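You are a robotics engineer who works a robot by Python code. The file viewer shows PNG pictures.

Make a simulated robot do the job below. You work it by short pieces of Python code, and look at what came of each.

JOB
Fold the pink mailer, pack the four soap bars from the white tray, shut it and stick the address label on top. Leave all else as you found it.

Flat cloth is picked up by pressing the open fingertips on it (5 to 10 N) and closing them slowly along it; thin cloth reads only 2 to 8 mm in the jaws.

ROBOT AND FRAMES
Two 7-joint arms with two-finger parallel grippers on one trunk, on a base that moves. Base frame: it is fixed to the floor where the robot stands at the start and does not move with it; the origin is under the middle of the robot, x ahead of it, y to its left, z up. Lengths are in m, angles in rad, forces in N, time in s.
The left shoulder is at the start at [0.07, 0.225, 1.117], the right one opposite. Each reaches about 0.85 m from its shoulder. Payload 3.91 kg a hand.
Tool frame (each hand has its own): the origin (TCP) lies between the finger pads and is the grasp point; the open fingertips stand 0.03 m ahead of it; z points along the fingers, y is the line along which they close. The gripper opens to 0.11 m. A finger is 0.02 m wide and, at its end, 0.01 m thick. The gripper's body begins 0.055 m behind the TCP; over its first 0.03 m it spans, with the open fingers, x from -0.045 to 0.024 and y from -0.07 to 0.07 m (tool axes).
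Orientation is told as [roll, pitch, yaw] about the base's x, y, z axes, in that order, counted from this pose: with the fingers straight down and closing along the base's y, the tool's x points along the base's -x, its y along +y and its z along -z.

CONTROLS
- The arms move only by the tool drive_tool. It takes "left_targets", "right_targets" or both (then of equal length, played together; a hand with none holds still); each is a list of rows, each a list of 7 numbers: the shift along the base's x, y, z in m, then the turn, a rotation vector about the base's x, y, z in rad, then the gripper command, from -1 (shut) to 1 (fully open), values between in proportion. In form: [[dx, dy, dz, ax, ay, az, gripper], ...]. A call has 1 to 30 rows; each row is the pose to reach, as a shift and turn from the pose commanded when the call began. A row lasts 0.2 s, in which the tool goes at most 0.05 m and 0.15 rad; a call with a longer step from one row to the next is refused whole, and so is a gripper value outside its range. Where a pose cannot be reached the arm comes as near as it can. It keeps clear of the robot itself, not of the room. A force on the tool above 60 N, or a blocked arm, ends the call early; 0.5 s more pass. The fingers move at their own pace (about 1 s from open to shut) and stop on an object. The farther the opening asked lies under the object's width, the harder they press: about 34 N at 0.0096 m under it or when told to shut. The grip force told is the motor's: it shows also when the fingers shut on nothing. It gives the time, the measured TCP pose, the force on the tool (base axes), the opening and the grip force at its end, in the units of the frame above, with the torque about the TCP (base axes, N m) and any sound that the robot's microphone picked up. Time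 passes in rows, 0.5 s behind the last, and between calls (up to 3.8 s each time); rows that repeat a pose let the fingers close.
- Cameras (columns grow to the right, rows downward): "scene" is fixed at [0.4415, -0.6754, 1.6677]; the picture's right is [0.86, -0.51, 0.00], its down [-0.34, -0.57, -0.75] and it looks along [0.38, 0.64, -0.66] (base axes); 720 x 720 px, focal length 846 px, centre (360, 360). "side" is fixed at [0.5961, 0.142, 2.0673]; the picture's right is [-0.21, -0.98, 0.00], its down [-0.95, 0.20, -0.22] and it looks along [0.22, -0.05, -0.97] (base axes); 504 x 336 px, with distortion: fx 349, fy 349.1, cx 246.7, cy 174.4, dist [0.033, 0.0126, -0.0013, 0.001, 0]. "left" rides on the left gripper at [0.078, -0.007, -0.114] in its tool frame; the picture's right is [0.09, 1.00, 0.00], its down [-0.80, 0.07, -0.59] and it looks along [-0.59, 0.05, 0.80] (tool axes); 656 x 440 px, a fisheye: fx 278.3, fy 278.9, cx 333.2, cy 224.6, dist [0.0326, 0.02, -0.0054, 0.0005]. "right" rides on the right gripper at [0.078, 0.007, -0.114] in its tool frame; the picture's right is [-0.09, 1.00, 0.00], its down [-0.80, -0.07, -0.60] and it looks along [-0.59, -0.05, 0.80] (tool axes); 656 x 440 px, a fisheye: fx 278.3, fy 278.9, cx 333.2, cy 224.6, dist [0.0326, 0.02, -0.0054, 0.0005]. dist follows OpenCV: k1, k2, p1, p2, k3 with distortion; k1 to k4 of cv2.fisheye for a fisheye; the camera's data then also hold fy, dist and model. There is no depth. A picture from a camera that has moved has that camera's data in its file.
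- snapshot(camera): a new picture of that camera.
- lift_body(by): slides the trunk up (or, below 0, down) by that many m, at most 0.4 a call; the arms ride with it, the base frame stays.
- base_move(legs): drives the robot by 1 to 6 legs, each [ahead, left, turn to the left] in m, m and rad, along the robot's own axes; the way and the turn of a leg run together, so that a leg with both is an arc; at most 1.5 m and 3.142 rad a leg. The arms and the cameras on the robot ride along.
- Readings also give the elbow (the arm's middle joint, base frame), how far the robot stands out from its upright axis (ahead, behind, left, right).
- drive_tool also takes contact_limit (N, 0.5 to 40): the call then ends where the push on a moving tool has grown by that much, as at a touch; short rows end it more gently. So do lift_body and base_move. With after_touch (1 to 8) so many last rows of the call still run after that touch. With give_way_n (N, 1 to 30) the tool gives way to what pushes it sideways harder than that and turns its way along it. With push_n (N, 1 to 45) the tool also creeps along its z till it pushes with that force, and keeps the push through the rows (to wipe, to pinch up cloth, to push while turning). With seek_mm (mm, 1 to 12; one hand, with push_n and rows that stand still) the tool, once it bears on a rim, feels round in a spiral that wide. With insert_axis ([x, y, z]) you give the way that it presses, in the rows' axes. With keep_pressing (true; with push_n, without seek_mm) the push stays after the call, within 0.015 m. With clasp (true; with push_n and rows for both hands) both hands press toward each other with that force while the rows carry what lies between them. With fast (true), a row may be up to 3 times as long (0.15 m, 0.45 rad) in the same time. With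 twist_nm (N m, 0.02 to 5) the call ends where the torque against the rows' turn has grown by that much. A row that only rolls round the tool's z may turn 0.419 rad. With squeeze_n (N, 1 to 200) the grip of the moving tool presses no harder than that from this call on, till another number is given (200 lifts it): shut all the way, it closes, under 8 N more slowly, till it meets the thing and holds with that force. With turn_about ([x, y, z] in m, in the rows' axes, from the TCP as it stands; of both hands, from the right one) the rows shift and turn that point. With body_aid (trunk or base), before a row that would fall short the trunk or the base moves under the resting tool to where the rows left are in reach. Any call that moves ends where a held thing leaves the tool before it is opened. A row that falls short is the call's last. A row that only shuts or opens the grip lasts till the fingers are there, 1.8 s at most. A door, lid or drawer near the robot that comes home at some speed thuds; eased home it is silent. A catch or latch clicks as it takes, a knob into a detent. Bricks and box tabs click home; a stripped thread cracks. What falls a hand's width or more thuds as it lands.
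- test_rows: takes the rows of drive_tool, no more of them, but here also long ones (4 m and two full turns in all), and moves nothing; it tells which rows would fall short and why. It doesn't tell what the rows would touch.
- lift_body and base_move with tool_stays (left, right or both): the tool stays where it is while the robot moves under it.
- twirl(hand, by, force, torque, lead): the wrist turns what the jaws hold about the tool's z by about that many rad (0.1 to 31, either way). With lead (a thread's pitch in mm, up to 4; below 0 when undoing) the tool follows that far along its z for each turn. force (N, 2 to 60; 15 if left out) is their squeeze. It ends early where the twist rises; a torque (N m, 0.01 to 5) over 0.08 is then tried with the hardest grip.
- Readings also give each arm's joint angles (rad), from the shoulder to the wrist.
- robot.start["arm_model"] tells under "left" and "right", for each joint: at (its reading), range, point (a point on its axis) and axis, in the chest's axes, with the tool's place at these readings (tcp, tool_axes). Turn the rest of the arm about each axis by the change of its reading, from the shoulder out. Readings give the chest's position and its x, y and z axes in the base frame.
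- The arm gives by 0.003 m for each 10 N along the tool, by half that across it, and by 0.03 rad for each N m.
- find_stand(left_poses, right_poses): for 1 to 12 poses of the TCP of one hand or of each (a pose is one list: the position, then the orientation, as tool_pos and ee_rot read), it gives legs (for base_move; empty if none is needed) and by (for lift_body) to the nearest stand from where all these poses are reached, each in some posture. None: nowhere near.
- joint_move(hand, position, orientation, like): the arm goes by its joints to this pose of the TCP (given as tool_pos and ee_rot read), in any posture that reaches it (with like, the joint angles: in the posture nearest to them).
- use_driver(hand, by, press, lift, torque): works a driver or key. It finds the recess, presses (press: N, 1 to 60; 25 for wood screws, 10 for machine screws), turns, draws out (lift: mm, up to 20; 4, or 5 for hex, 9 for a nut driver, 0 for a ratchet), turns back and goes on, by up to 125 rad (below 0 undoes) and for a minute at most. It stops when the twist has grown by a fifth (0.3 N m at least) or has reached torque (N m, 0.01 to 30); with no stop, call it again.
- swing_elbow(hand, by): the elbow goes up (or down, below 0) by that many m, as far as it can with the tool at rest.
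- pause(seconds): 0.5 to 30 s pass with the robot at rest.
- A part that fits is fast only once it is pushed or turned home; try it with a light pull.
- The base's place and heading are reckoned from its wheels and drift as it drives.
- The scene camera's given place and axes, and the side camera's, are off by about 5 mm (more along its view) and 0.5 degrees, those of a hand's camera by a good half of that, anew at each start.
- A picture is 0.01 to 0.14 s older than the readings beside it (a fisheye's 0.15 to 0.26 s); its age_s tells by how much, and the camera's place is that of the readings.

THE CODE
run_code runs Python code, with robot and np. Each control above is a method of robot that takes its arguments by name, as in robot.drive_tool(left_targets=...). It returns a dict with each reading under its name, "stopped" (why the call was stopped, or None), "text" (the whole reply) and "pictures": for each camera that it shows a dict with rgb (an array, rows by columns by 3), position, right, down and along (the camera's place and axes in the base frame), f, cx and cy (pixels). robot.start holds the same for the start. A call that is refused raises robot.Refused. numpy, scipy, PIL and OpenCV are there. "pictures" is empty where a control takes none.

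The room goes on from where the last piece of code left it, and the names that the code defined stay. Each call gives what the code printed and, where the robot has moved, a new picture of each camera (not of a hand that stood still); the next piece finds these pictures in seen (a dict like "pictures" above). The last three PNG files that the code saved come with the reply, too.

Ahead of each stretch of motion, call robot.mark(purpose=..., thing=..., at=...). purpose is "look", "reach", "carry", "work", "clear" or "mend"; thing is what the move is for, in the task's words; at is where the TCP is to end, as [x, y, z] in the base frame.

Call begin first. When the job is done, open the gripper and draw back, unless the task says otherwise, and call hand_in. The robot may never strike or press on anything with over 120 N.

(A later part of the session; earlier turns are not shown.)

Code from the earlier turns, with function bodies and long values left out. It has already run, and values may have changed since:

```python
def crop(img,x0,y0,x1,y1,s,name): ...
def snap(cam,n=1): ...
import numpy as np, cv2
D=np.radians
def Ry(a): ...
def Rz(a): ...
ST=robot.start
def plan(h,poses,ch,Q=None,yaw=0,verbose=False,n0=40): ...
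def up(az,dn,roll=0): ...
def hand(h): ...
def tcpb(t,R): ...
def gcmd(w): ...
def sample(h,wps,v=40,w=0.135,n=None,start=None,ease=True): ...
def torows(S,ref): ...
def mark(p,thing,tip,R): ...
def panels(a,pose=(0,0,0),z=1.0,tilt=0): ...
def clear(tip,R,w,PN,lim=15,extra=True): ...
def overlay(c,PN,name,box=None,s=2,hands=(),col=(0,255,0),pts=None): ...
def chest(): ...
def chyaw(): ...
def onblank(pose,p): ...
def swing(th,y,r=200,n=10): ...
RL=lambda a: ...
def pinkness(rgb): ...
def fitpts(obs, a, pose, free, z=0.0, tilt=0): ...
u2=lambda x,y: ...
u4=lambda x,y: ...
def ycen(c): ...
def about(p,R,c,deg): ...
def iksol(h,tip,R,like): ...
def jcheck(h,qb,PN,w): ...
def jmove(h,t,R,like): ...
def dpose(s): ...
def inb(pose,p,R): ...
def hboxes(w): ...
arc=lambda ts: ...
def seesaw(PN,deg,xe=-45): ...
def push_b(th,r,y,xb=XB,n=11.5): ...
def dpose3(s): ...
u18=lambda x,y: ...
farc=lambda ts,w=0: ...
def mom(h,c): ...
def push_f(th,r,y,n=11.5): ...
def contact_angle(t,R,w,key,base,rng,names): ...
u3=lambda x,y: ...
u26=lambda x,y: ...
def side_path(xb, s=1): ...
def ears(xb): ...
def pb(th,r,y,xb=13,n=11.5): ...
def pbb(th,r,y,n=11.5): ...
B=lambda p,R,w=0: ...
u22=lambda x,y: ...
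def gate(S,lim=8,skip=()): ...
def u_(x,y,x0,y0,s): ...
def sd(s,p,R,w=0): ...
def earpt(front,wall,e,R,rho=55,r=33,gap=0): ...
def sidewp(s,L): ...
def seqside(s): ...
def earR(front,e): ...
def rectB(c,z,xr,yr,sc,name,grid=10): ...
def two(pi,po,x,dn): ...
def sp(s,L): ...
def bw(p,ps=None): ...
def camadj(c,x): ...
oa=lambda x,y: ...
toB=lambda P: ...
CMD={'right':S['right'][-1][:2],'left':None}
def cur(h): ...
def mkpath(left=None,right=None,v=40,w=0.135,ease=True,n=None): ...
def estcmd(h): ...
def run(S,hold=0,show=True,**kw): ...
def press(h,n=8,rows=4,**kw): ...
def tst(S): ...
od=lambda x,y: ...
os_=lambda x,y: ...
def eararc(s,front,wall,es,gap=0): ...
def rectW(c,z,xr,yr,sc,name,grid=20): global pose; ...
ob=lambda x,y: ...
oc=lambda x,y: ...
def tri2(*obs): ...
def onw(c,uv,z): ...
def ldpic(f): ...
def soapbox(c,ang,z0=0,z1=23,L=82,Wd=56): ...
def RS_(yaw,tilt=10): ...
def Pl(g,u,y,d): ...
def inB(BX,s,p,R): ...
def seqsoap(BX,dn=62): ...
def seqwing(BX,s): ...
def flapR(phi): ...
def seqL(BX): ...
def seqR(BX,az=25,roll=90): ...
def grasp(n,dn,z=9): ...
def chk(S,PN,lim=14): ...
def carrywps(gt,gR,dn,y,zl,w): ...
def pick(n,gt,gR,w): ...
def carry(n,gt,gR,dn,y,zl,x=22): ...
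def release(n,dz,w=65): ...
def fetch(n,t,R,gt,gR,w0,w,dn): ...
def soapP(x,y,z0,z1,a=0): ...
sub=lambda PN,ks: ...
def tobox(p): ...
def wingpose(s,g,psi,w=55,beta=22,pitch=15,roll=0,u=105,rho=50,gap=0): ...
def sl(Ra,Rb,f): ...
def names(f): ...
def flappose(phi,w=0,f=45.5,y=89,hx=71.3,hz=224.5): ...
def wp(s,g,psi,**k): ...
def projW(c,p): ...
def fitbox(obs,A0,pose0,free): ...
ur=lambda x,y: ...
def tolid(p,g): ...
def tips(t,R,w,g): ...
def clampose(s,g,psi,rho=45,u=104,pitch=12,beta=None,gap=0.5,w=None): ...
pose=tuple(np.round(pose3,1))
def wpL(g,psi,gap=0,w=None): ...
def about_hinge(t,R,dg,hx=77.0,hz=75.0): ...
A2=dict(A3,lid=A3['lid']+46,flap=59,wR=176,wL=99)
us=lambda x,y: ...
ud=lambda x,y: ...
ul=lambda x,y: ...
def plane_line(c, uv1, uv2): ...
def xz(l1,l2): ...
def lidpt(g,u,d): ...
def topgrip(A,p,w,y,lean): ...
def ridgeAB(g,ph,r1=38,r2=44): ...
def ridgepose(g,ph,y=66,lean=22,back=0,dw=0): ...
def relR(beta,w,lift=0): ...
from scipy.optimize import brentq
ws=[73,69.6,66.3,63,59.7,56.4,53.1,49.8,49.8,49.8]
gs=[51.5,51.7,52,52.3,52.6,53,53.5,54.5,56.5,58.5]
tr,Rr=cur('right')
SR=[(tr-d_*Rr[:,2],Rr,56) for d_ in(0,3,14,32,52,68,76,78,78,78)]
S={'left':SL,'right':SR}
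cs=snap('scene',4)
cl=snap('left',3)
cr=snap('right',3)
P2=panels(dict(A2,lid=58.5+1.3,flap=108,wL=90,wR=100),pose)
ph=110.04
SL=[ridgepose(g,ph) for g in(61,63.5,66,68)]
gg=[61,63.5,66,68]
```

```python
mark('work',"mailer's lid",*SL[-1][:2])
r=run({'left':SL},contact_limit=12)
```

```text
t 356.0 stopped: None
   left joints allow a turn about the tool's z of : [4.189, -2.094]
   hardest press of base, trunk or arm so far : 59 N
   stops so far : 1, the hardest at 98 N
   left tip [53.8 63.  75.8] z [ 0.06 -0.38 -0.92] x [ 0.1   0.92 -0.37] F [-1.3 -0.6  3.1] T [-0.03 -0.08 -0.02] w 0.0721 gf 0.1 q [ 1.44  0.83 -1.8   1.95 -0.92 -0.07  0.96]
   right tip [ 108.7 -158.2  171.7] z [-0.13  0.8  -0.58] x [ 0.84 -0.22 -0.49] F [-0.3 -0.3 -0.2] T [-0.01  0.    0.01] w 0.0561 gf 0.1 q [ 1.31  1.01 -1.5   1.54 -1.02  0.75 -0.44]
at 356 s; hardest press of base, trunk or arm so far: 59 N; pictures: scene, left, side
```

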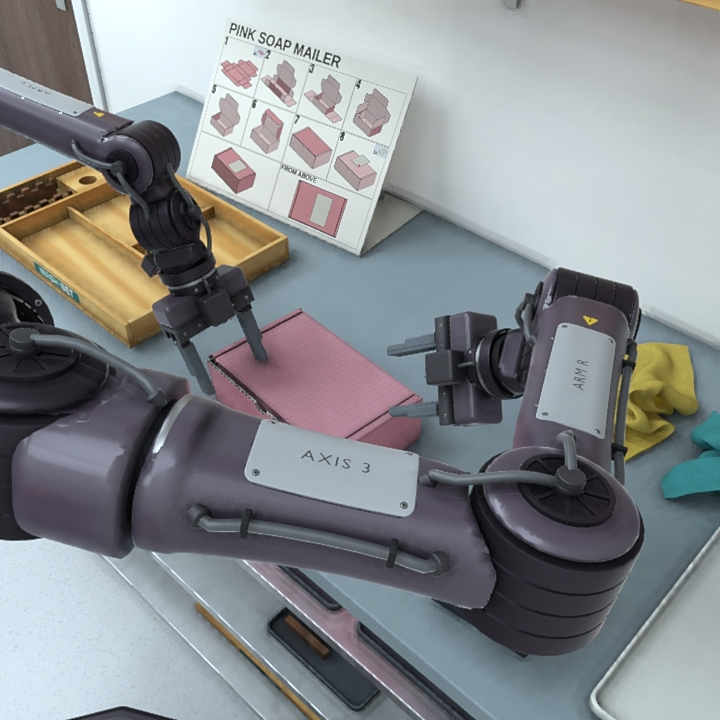

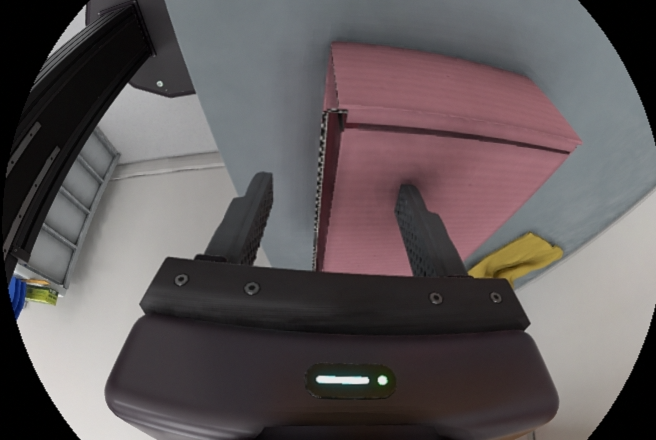

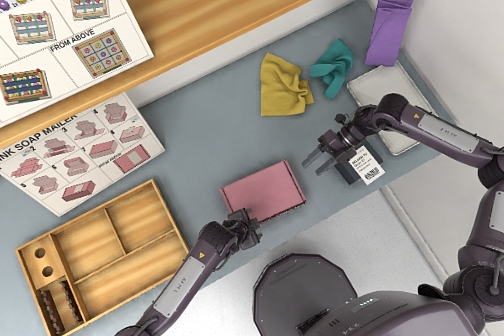

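```python
cs=snap('scene',4);cl=snap('left',3);cr=snap('right',3)
AC=dict(A2,lid=91.0,flap=88,wL=90,wR=100);P2=panels(AC,pose)
overlay(cl,sub(P2,['lid','front','tL','sL']),'a.png',(290,20,600,280),3.8,hands=('left',))
crop(cl['rgb'],300,80,400,200,9,'b.png')
overlay(cr,sub(P2,['lid','front','tR','sR']),'c.png',(210,0,480,230),4.2)
```

```text
at 356 s; hardest press of base, trunk or arm so far: 59 N; pictures: a.png, b.png, c.png
```

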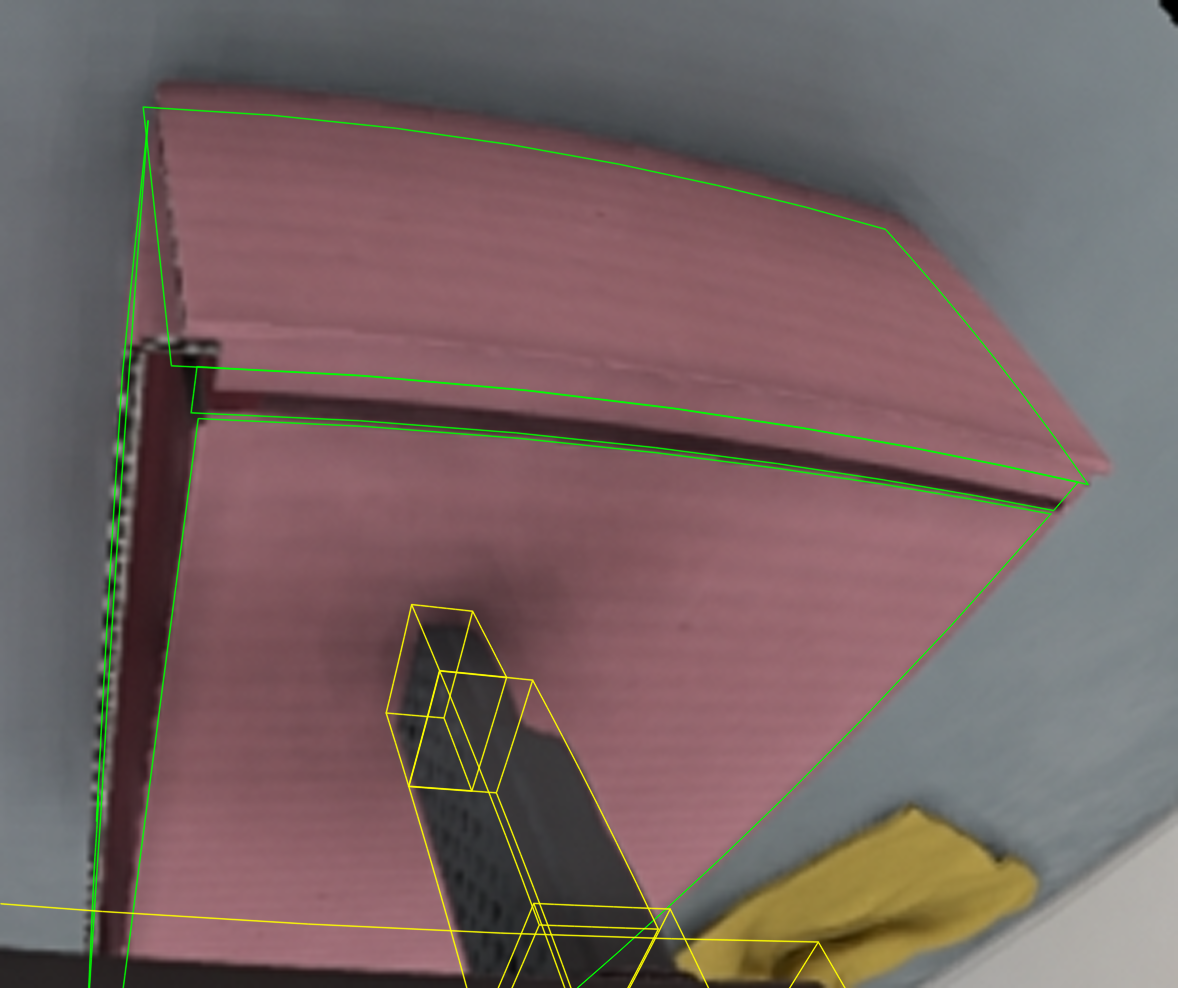

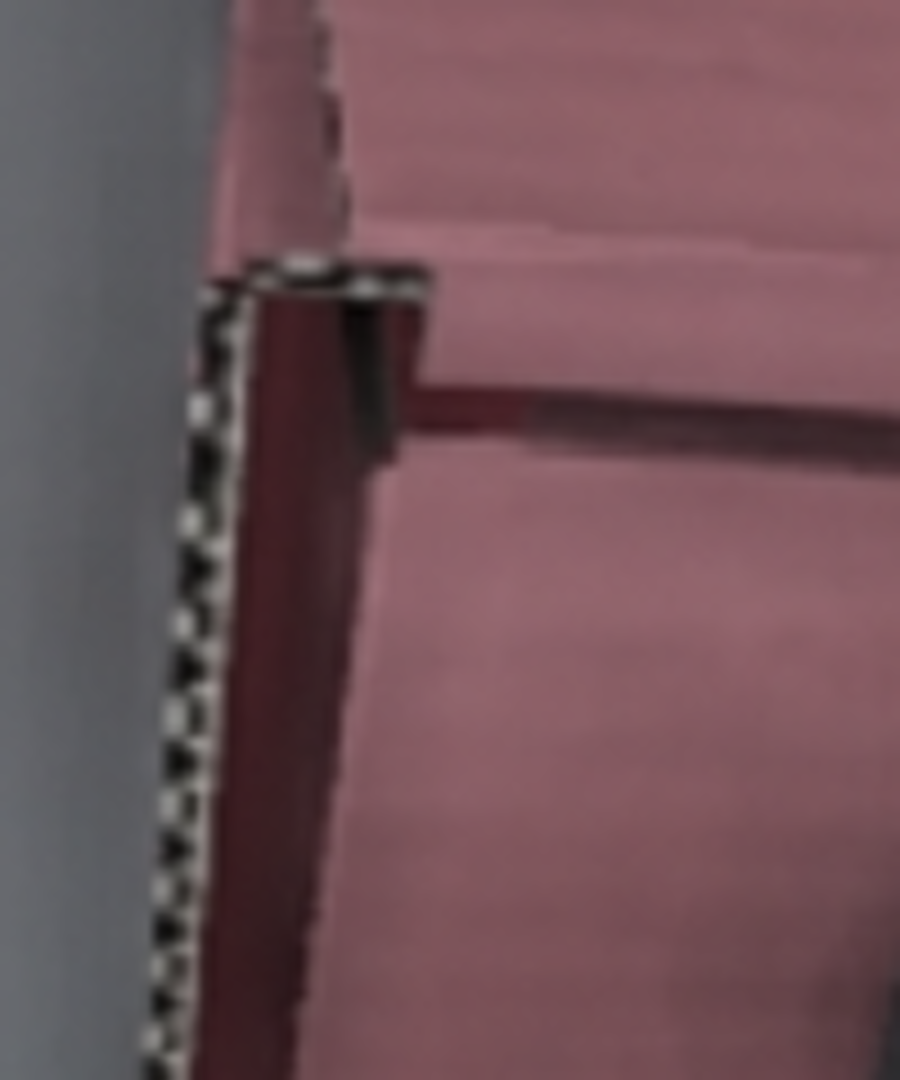

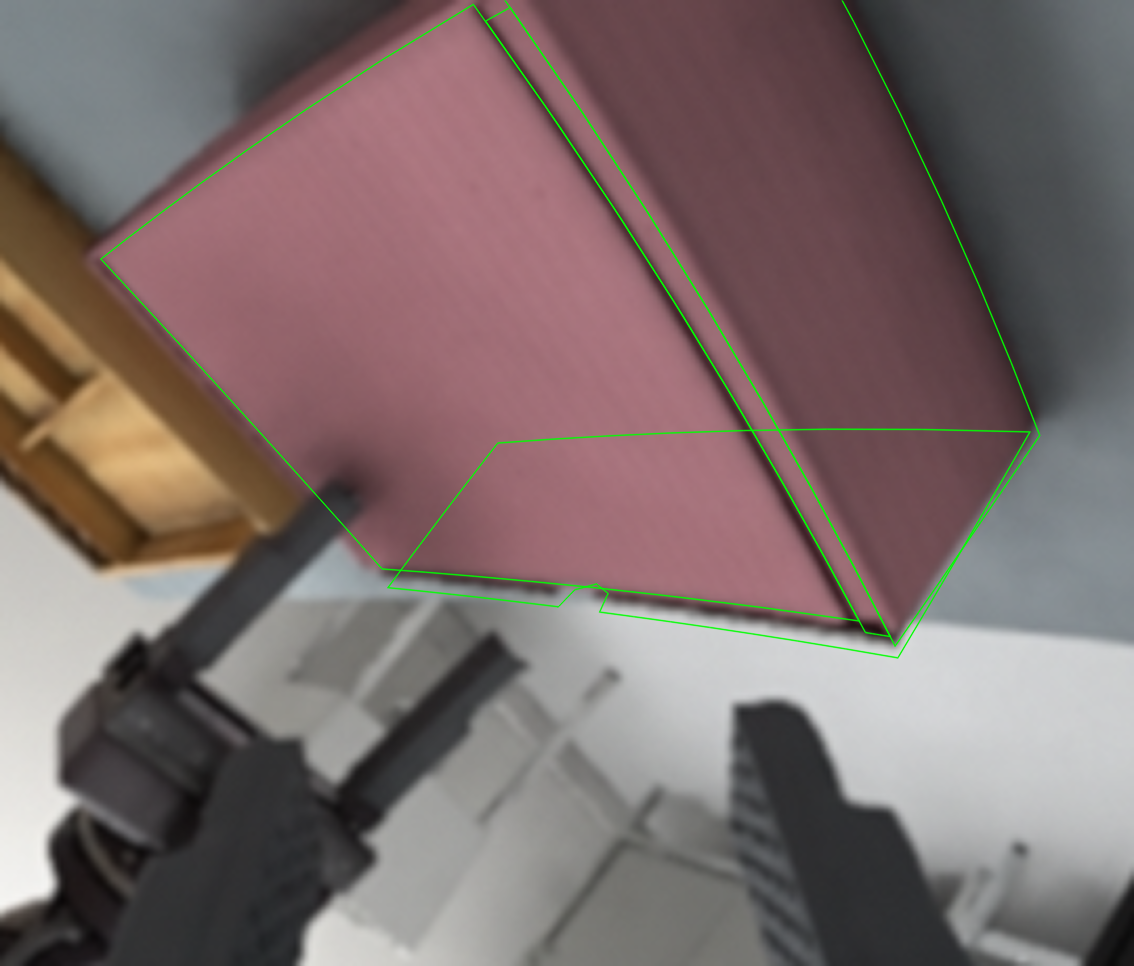

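```python
LC=np.array([(99,-311),(107,-387),(-6,-399),(-14,-323)],float);LZ=70.5
la=np.array([np.cos(D(6)),np.sin(D(6)),0]);le=np.r_[(LC[2]+LC[3])/2,LZ]
AZ=25
Rlab=up(6+AZ,0,90);print(Rlab.round(2))
tlab=le+15*la
pre=(tlab-42*Rlab[:,2],Rlab,26)
tr,Rr=cur('right')
wpR_=[(np.array([62,-232,178]),sl(Rr,Rlab,0.25),48),(np.array([-12,-320,150]),sl(Rr,Rlab,0.62),36),(np.array([-48,-380,102]),sl(Rr,Rlab,0.93),26),pre]
SR=sample('right',wpR_,v=36,start=(tr,Rr))
PLb={'label':np.c_[LC,np.full(4,LZ)]}
for a in SR: print(a[0].round(0),clear(*a,dict(P2,**PLb),30))
tst({'right':SR})
Rput=Rz(D(pose[2]))@Ry(D(6.5))@up(AZ,0,90)
tput=onblank(pose,(-42.5,0,88))
rest=[(tlab,Rlab,0),(tlab+[-25,0,35],Rlab,0),(np.array([-10,-230,125]),sl(Rlab,Rput,.5),0),(tput+[-5,-30,25],Rput,0),(tput,Rput,0),(tput-45*Rput[:,2],Rput,8)]
print(robot.test_rows(right_targets=torows(SR+rest,cur('right')))['text'])
Q=[('a%d'%i,*a[:2]) for i,a in enumerate(SR[::4]+rest)]
plan('right',Q,chest(),np.array(ST['right_joint angles']),chyaw(),True)
```

```text
[[ 0.52  0.    0.86]
 [-0.86 -0.    0.52]
 [ 0.   -1.    0.  ]]
[ 102. -171.  175.] {}
[  85. -198.  177.] {}
[  68. -224.  178.] {}
[  49. -249.  177.] {}
[  29. -272.  171.] {}
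[   9. -294.  162.] {}
[  -9. -316.  152.] {}
[ -24. -338.  141.] {}
[ -38. -362.  128.] {}
[ -47. -378.  110.] {'disp': 27}
[ -40. -381.   84.] {'label:fing': 28, 'disp': 17}
[ -31. -381.   71.] {'label:fing': 23, 'disp': 8}
right 12 rows / 1 : every row is in reach
every row is in reach
a0 0 [ 1.28  1.09 -1.49  1.6  -0.97  0.73 -0.44] elbow [-0.16 -0.49  0.42]
a1 0 [ 0.86  1.72 -1.46  2.02 -0.2   0.69 -0.41] elbow [-0.33 -0.53  0.48]
a2 0 [ 0.56  1.69 -1.94  1.84  1.    0.69 -0.31] elbow [-0.33 -0.53  0.47]
a3 0 [ 0.23  1.28 -1.7   1.5   1.35  0.48 -0.23] elbow [-0.29 -0.52  0.36]
a4 0 [ 0.11  1.42 -1.61  1.67  1.35  0.51 -0.29] elbow [-0.3  -0.53  0.4 ]
a5 0 [-0.02  1.35 -1.44  2.09  1.12  0.25 -0.76] elbow [-0.31 -0.52  0.38]
a6 0 [ 0.04  0.66 -1.24  1.97  0.86 -0.15 -1.2 ] elbow [-0.29 -0.4   0.21]
a7 0 [ 0.04  0.53 -1.24  1.83  0.85 -0.11 -1.22] elbow [-0.29 -0.37  0.19]
a8 0 [-0.06  0.6  -1.26  1.93  0.9  -0.05 -1.27] elbow [-0.32 -0.39  0.2 ]
at 356 s; hardest press of base, trunk or arm so far: 59 N; pictures: scene, side
```

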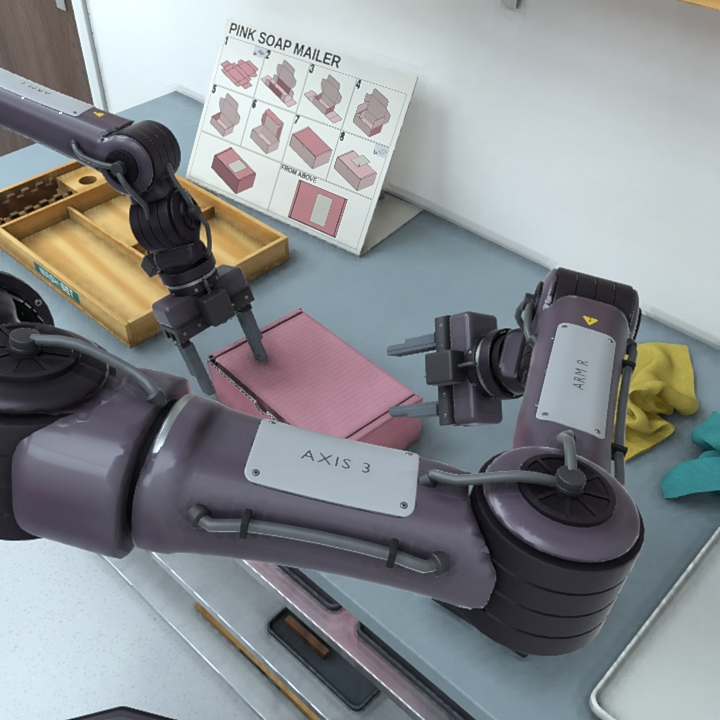

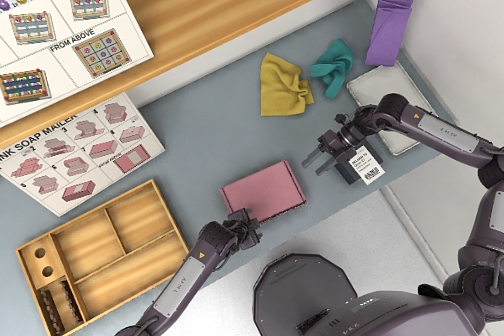

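```python
mark('reach','address label',tlab,Rlab)
r=run({'right':SR})
```

```text
t 359.4 stopped: None
   right joints allow a turn about the tool's z of : [3.142, -2.793]
   hardest press of base, trunk or arm so far : 59 N
   stops so far : 1, the hardest at 98 N
   left tip [55.  61.7 75.9] z [ 0.06 -0.38 -0.92] x [ 0.1   0.92 -0.37] F [-0.1  0.   0.8] T [-0.01  0.01  0.04] w 0.0721 gf 0.1 q [ 1.44  0.83 -1.8   1.94 -0.92 -0.07  0.96]
   right tip [ -34.1 -378.7   71.3] z [0.86 0.51 0.01] x [ 0.51 -0.86 -0.  ] F [-0.8  0.1 -0.6] T [ 0.03 -0.01 -0.01] w 0.0261 gf 0.0 q [ 0.08  1.3  -1.63  1.46  1.47  0.52 -0.18]
at 359 s; hardest press of base, trunk or arm so far: 59 N; pictures: scene, right, side
```

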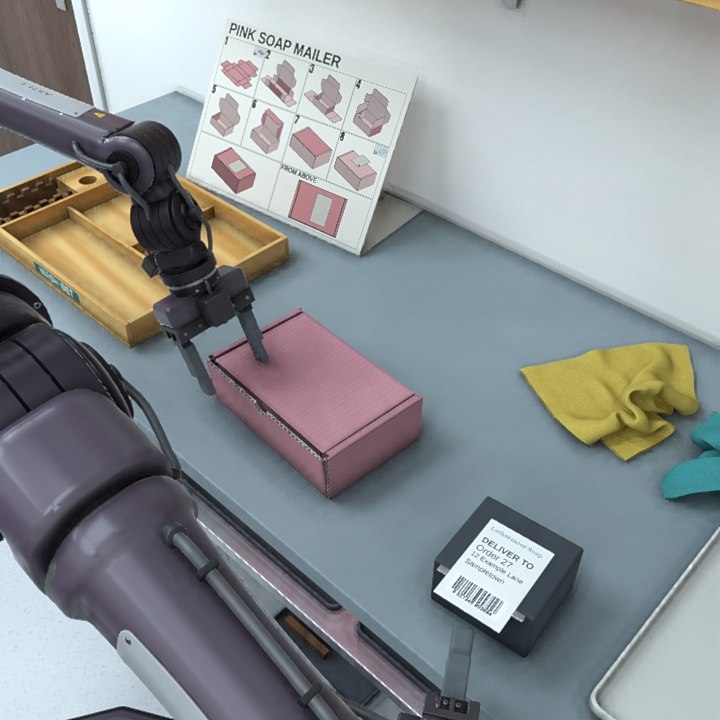

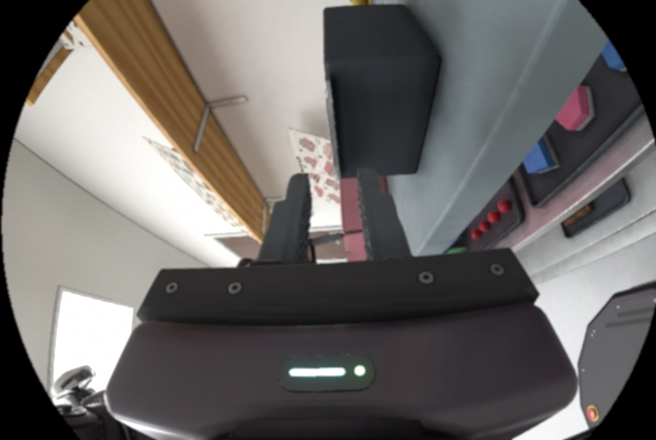

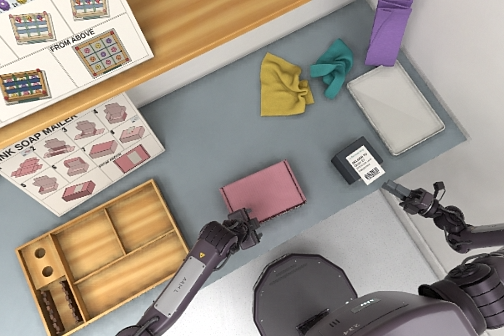

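```python
cs=snap('scene',6);cr=snap('right',6);cd=snap('side',8)
im=np.clip((cr['rgb']/255.)**0.6*255,0,255).astype(np.uint8)
crop(im,280,0,450,250,4.5,'a.png')
c2=dict(cr,rgb=im);overlay(c2,PLb,'b.png',(280,0,450,250),4.5,hands=('right',))
overlay(cs,PLb,'c.png',(415,485,595,720),4.6,hands=('right',))
```

```text
at 359 s; hardest press of base, trunk or arm so far: 59 N; pictures: a.png, b.png, c.png
```

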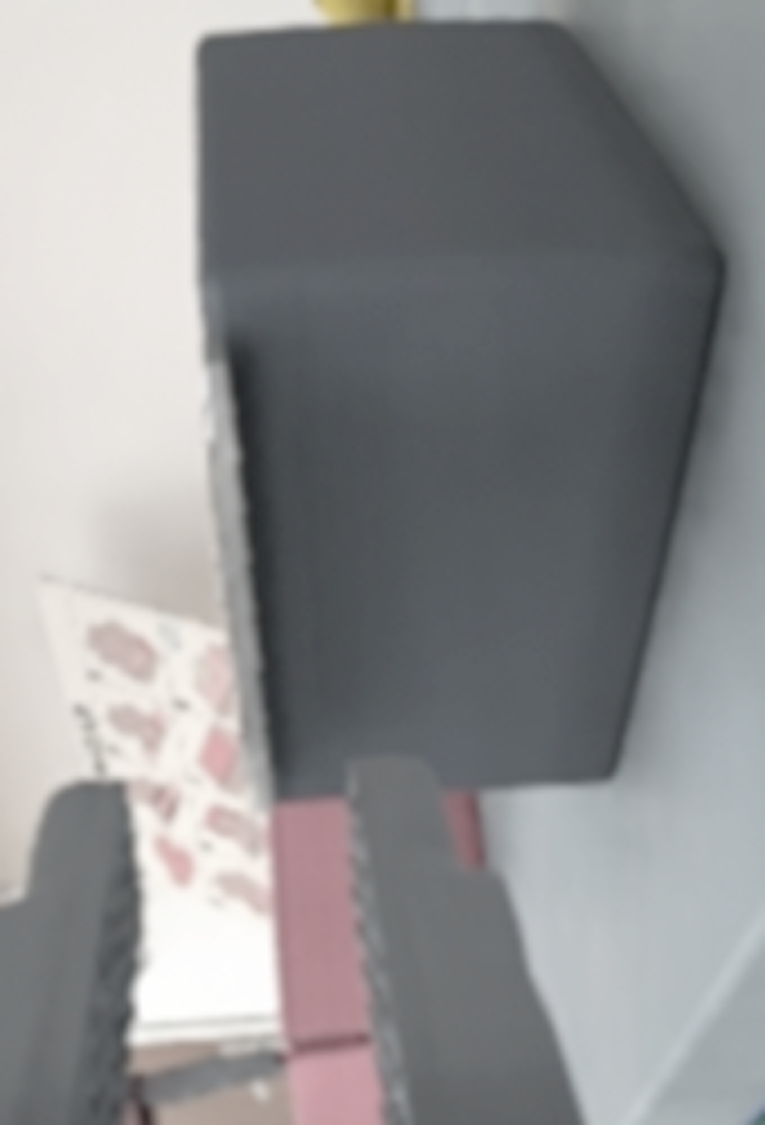

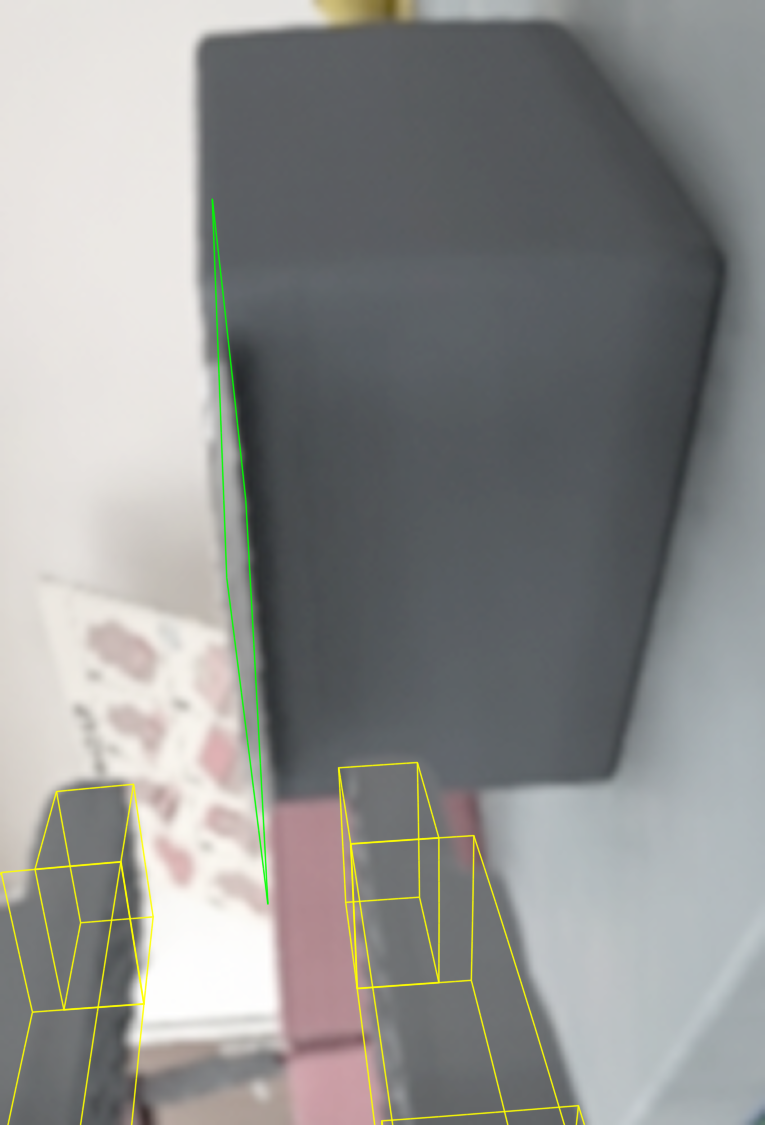

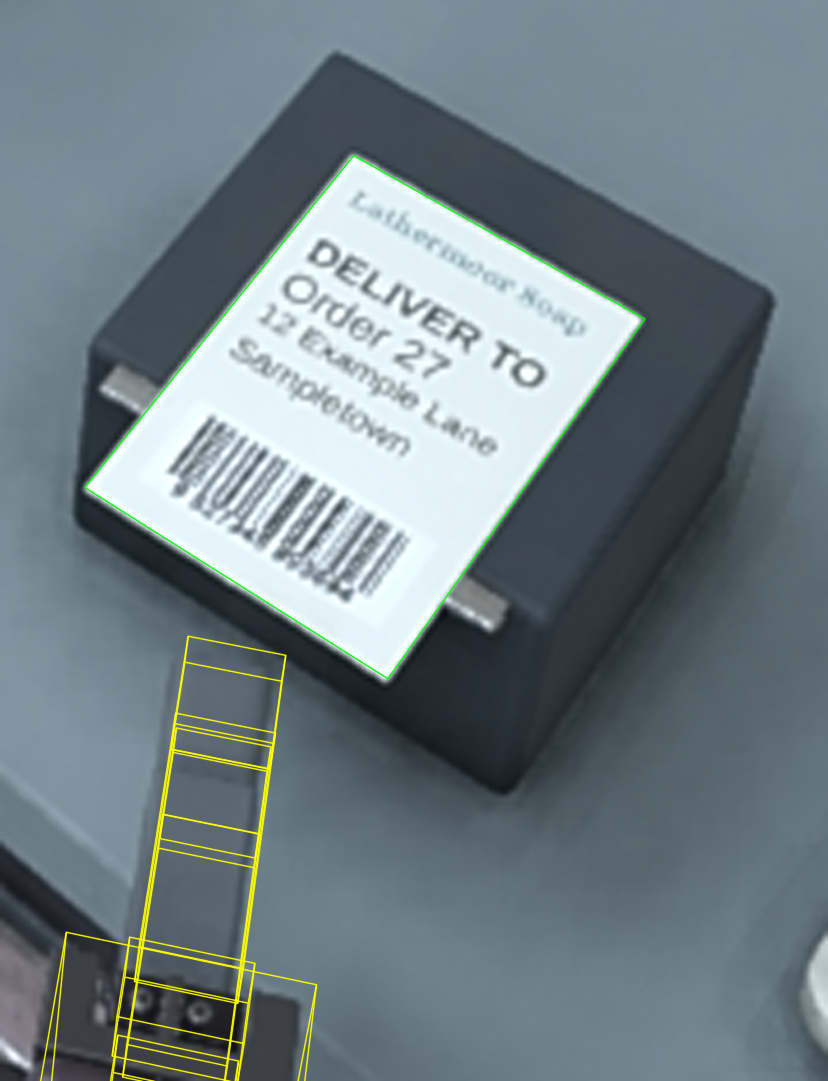

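```python
b1=onw(cs,u_(497,630,415,485,4.6),69.5);b2=onw(cs,u_(102,390,415,485,4.6),69.5)
print('bar front from label edge',(b1-le)@la,(b2-le)@la)
CMD['right']=(hand('right')[0],cur('right')[1])
tlab=le+14.5*la;tlab[2]=71.3;tlab[1]-=1.5
S=mkpath(right=[(tlab,Rlab,26)],v=18);S['right']+=[(tlab,Rlab,0)]
tst(S)
r=run(S,squeeze_n=20)
```

```text
bar front from label edge 24.47710816364745 23.8121718610758
right 5 rows / 1 : every row is in reach
t 361.7 stopped: None
   right joints allow a turn about the tool's z of : [3.316, -2.793]
   hardest press of base, trunk or arm so far : 59 N
   stops so far : 1, the hardest at 98 N
   left tip [54.7 61.9 76. ] z [ 0.06 -0.38 -0.92] x [ 0.1   0.92 -0.37] F [-0.1  0.2 -0.5] T [ 0.02  0.02 -0.02] w 0.0721 gf 0.1 q [ 1.44  0.83 -1.8   1.94 -0.92 -0.07  0.97]
   right tip [   5.5 -362.3   72.5] z [0.86 0.51 0.01] x [ 0.51 -0.86 -0.01] F [-0.7 -1.3  3.7] T [-0.01 -0.1   0.05] w 0.0006 gf 2.2 q [ 0.03  1.3  -1.44  1.52  1.29  0.53 -0.25]
at 362 s; hardest press of base, trunk or arm so far: 59 N; pictures: scene, right, side
```

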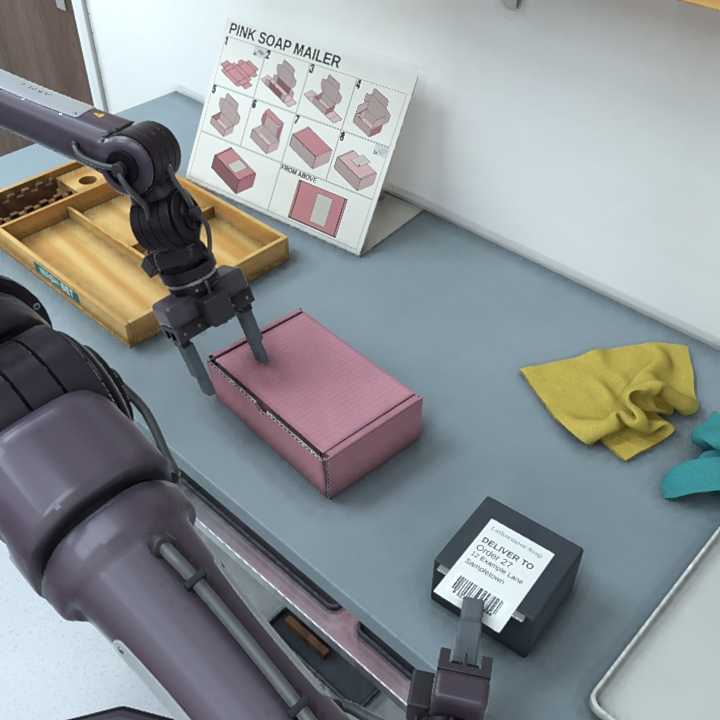

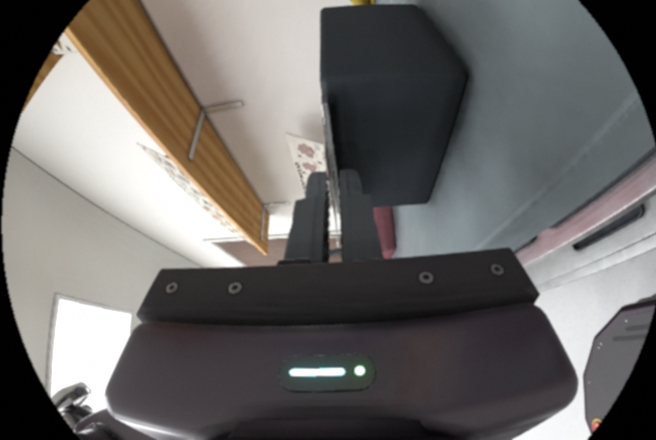

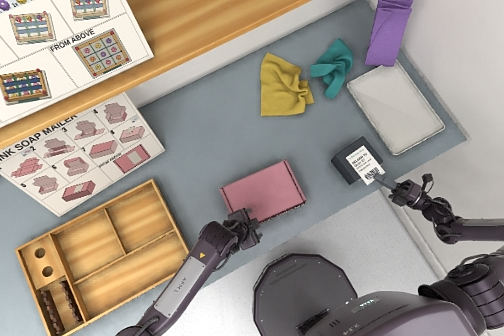

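```python
r_=robot.snapshot(camera='right');print(r_['text'][:900]);cr=r_['pictures']['right']
cr=snap('right',5);cs=snap('scene',4)
im=np.clip((cr['rgb']/255.)**0.6*255,0,255).astype(np.uint8)
crop(im,280,70,400,270,5.5,'a.png')
overlay(cs,PLb,'c.png',(415,485,595,720),4.6,hands=('right',))
print(gcmd(0))
```

```text
taken
-1.0
at 362 s; hardest press of base, trunk or arm so far: 59 N; pictures: a.png, c.png
```

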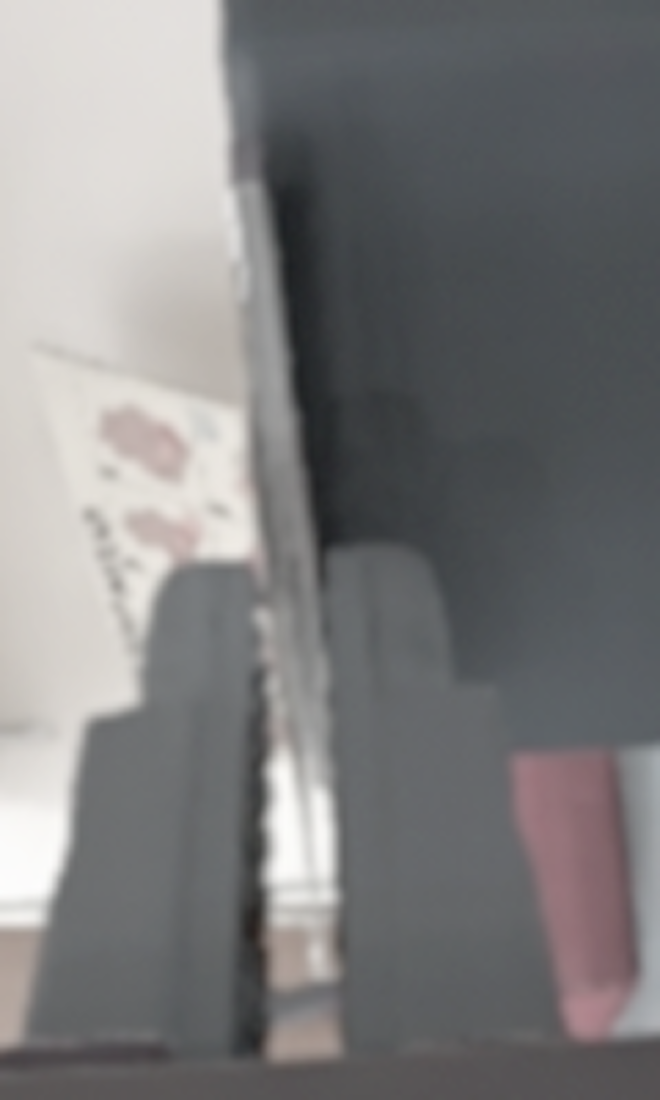

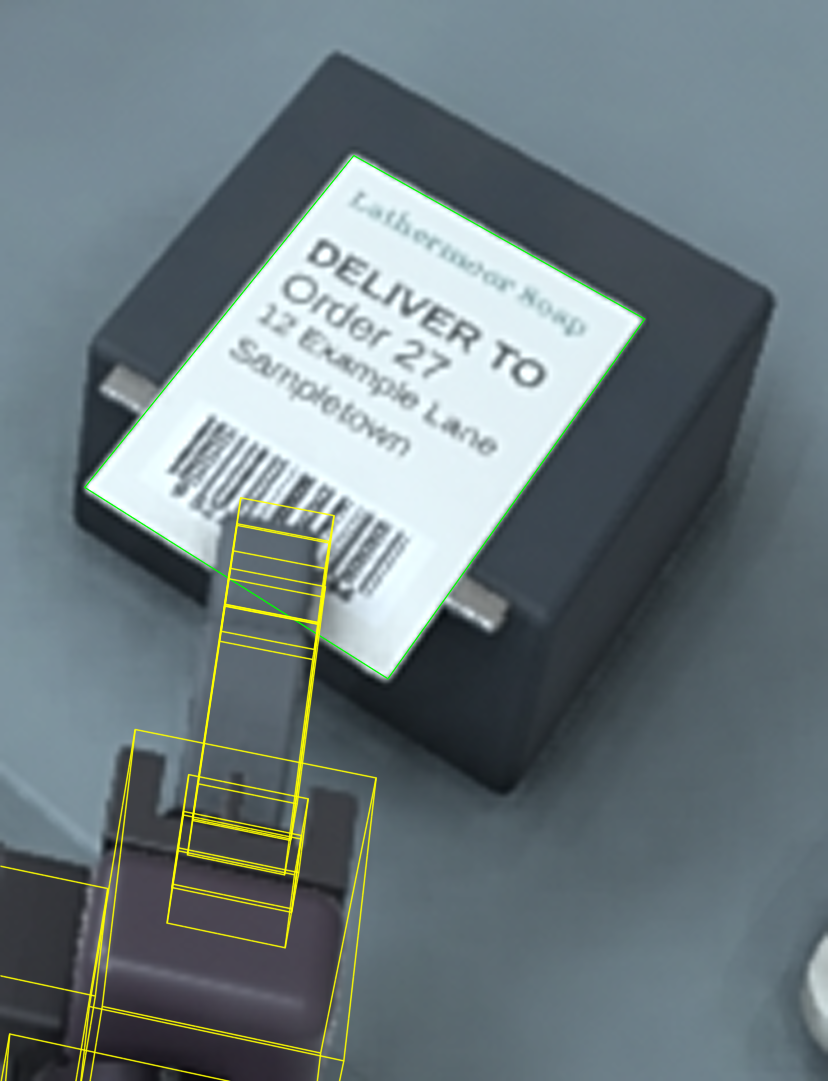

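```python
t,R=cur('right')
dirn=-0.75*la+np.array([0,0,0.66])
S={'right':[(t+[0,0,1.2],R,0),(t+[0,0,1.3],R,0)]+[(t+[0,0,1.3]+dirn*d_,R,0) for d_ in(3,7,12,17,22)]}
mark('carry','address label',tput,Rput)
r=run(S,contact_limit=14)
```

```text
t 364.0 stopped: None
   right joints allow a turn about the tool's z of : [3.316, -2.793]
   hardest press of base, trunk or arm so far : 59 N
   stops so far : 1, the hardest at 98 N
   left tip [55.  61.6 75.8] z [ 0.06 -0.38 -0.92] x [ 0.1   0.92 -0.37] F [ 0.6  0.9 -0.4] T [-0.04 -0.02  0.01] w 0.0721 gf 0.1 q [ 1.44  0.83 -1.8   1.94 -0.92 -0.07  0.97]
   right tip [ -11.  -363.6   86.7] z [ 0.86  0.51 -0.  ] x [ 0.51 -0.86 -0.  ] F [ 0.2 -0.7  0.9] T [ 0.01 -0.01  0.03] w 0.0002 gf 1.5 q [ 0.    1.36 -1.46  1.6   1.32  0.53 -0.27]
at 364 s; hardest press of base, trunk or arm so far: 59 N; pictures: scene, right, side
```

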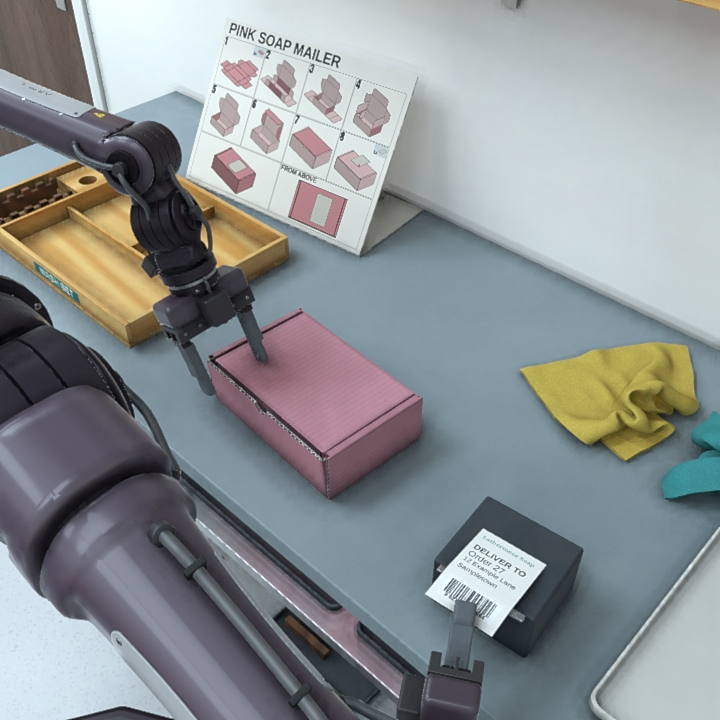

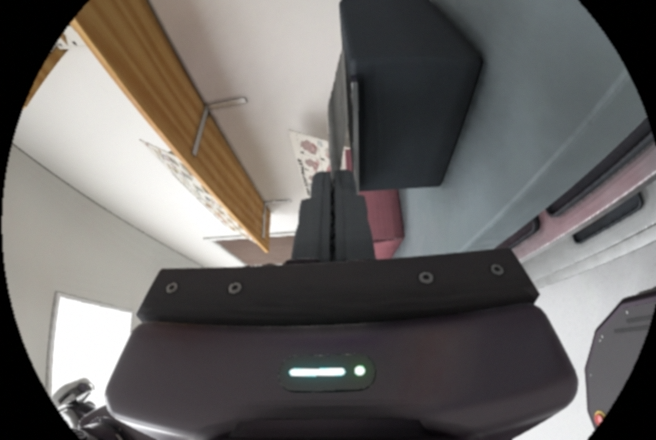

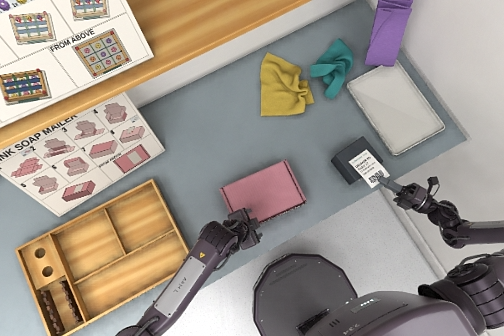

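```python
cr=snap('right',5);cs=snap('scene',4);cd=snap('side',6)
t1,R1=hand('right')
LT=(np.c_[LC,np.full(4,72.5)]-np.array([5.5,-362.3,72.5]))@Rlab    # label corners in the tool frame as pinched
PLh={'label':t1+LT@R1.T}
im=np.clip((cr['rgb']/255.)**0.6*255,0,255).astype(np.uint8)
crop(im,290,20,400,240,5,'a.png')
overlay(dict(cr,rgb=im),PLh,'b.png',(290,20,400,240),5)
overlay(cs,PLh,'c.png',(410,485,595,700),4.8,hands=('right',))
print(r['text'])
```

```text
clock: 364.0
left_tool_pos: [0.6885, 0.1029, 0.9658]
left_ee_rot: [0.097, -0.383, -1.392]
left_ft_force: [0.3, 1.0, -0.4]
left_ft_torque: [-0.03, -0.03, 0.01]
left_gripper_width: 0.0721
left_grasp_force: 0.1
left_joint angles: [1.442, 0.826, -1.799, 1.941, -0.922, -0.066, 0.967]
left_elbow: [0.4542, 0.396, 1.2893]
right_tool_pos: [0.7289, -0.3562, 0.9491]
right_ee_rot: [-1.57, -0.005, 2.394]
right_ft_force: [0.4, -0.6, 0.9]
right_ft_torque: [0.01, -0.01, 0.03]
right_gripper_width: 0.0002
right_grasp_force: 1.5
right_joint angles: [0.0, 1.36, -1.459, 1.597, 1.319, 0.527, -0.269]
right_elbow: [0.508, -0.573, 1.2387]
right joints allow a turn about the tool's z of: [3.316, -2.793]
trunk travel left (down, up): [-0.818, 0.122]
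robot x, y, heading: [0.2987, -0.1004, 0.275]
stands out: [0.484, 0.265, 0.502, 0.574]
chest position: [0.3013, -0.0972, 1.323]
chest axes: [[0.9618, 0.2736, -0.0028], [-0.2736, 0.9618, 0.0011], [0.003, -0.0003, 1.0]]
hardest press of base, trunk or arm so far: 59 N
stops so far: 1, the hardest at 98 N
at 364 s; hardest press of base, trunk or arm so far: 59 N; pictures: a.png, b.png, c.png
```

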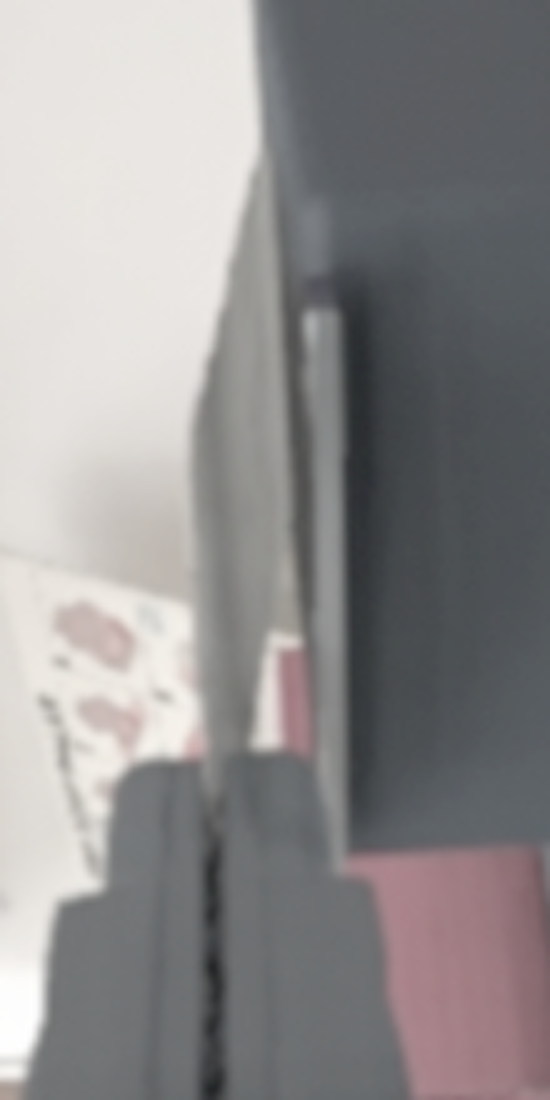

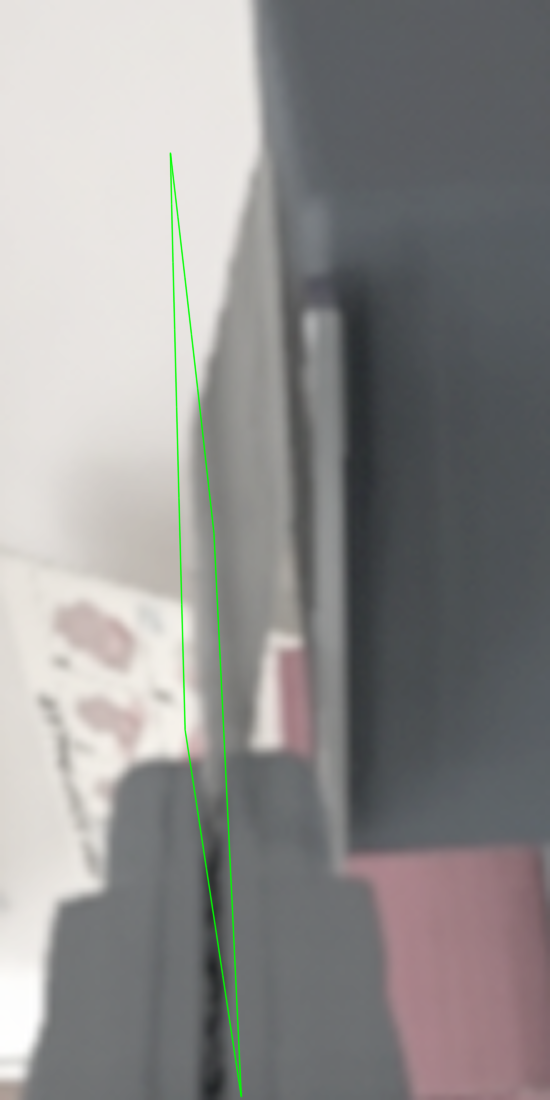

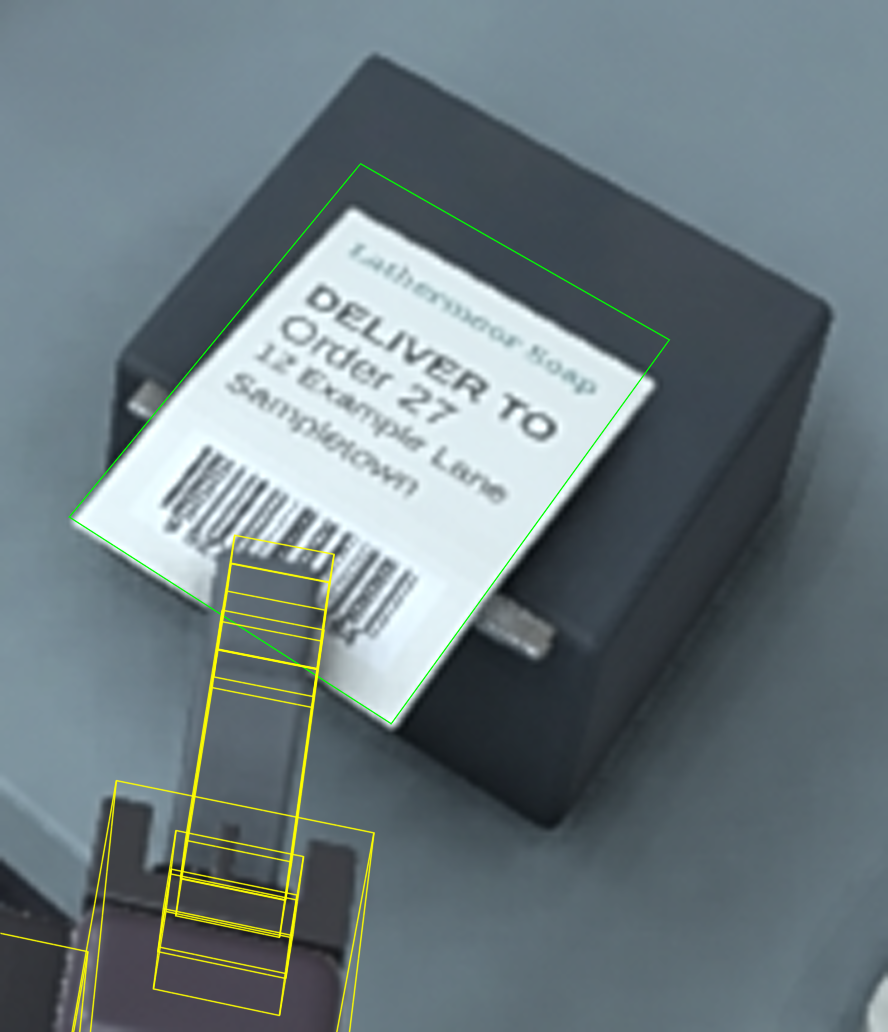

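```python
t,R=cur('right')
Rc_=Rz(D(pose[2]))@up(AZ,0,90)
wp_=[(t+[-3,2,35],R,0),(np.array([5,-290,160]),sl(R,Rc_,0.4),0),(np.array([48,-150,172]),Rc_,0)]
S={'right':sample('right',wp_,v=28,start=(t,R))}
for a in S['right']: print(a[0].round(0),end=' ')
tst(S)
r=run(S)
```

```text
[ -14. -362.  101.] [ -15. -359.  127.] [  -9. -339.  144.] [  -2. -315.  154.] [   5. -290.  160.] [  12. -265.  164.] [  20. -239.  167.] [  28. -214.  169.] [  36. -188.  171.] [  44. -163.  172.] [  48. -150.  172.] right 11 rows / 1 : every row is in reach
t 366.7 stopped: None
   right joints allow a turn about the tool's z of : [4.014, -1.92]
   hardest press of base, trunk or arm so far : 59 N
   stops so far : 1, the hardest at 98 N
   left tip [54.9 62.4 75.2] z [ 0.06 -0.38 -0.92] x [ 0.1   0.92 -0.37] F [ 0.1 -0.8 -0.4] T [-0.02  0.03  0.01] w 0.0721 gf 0.0 q [ 1.44  0.83 -1.8   1.94 -0.92 -0.07  0.97]
   right tip [  49.7 -150.5  171.2] z [0.93 0.36 0.01] x [ 0.36 -0.93 -0.01] F [-0.4  0.5 -0.9] T [-0.01 -0.02  0.02] w 0.0002 gf 1.4 q [ 0.13  1.12 -1.4   2.2   1.05 -0.01 -1.02]
at 367 s; hardest press of base, trunk or arm so far: 59 N; pictures: scene, right, side
```

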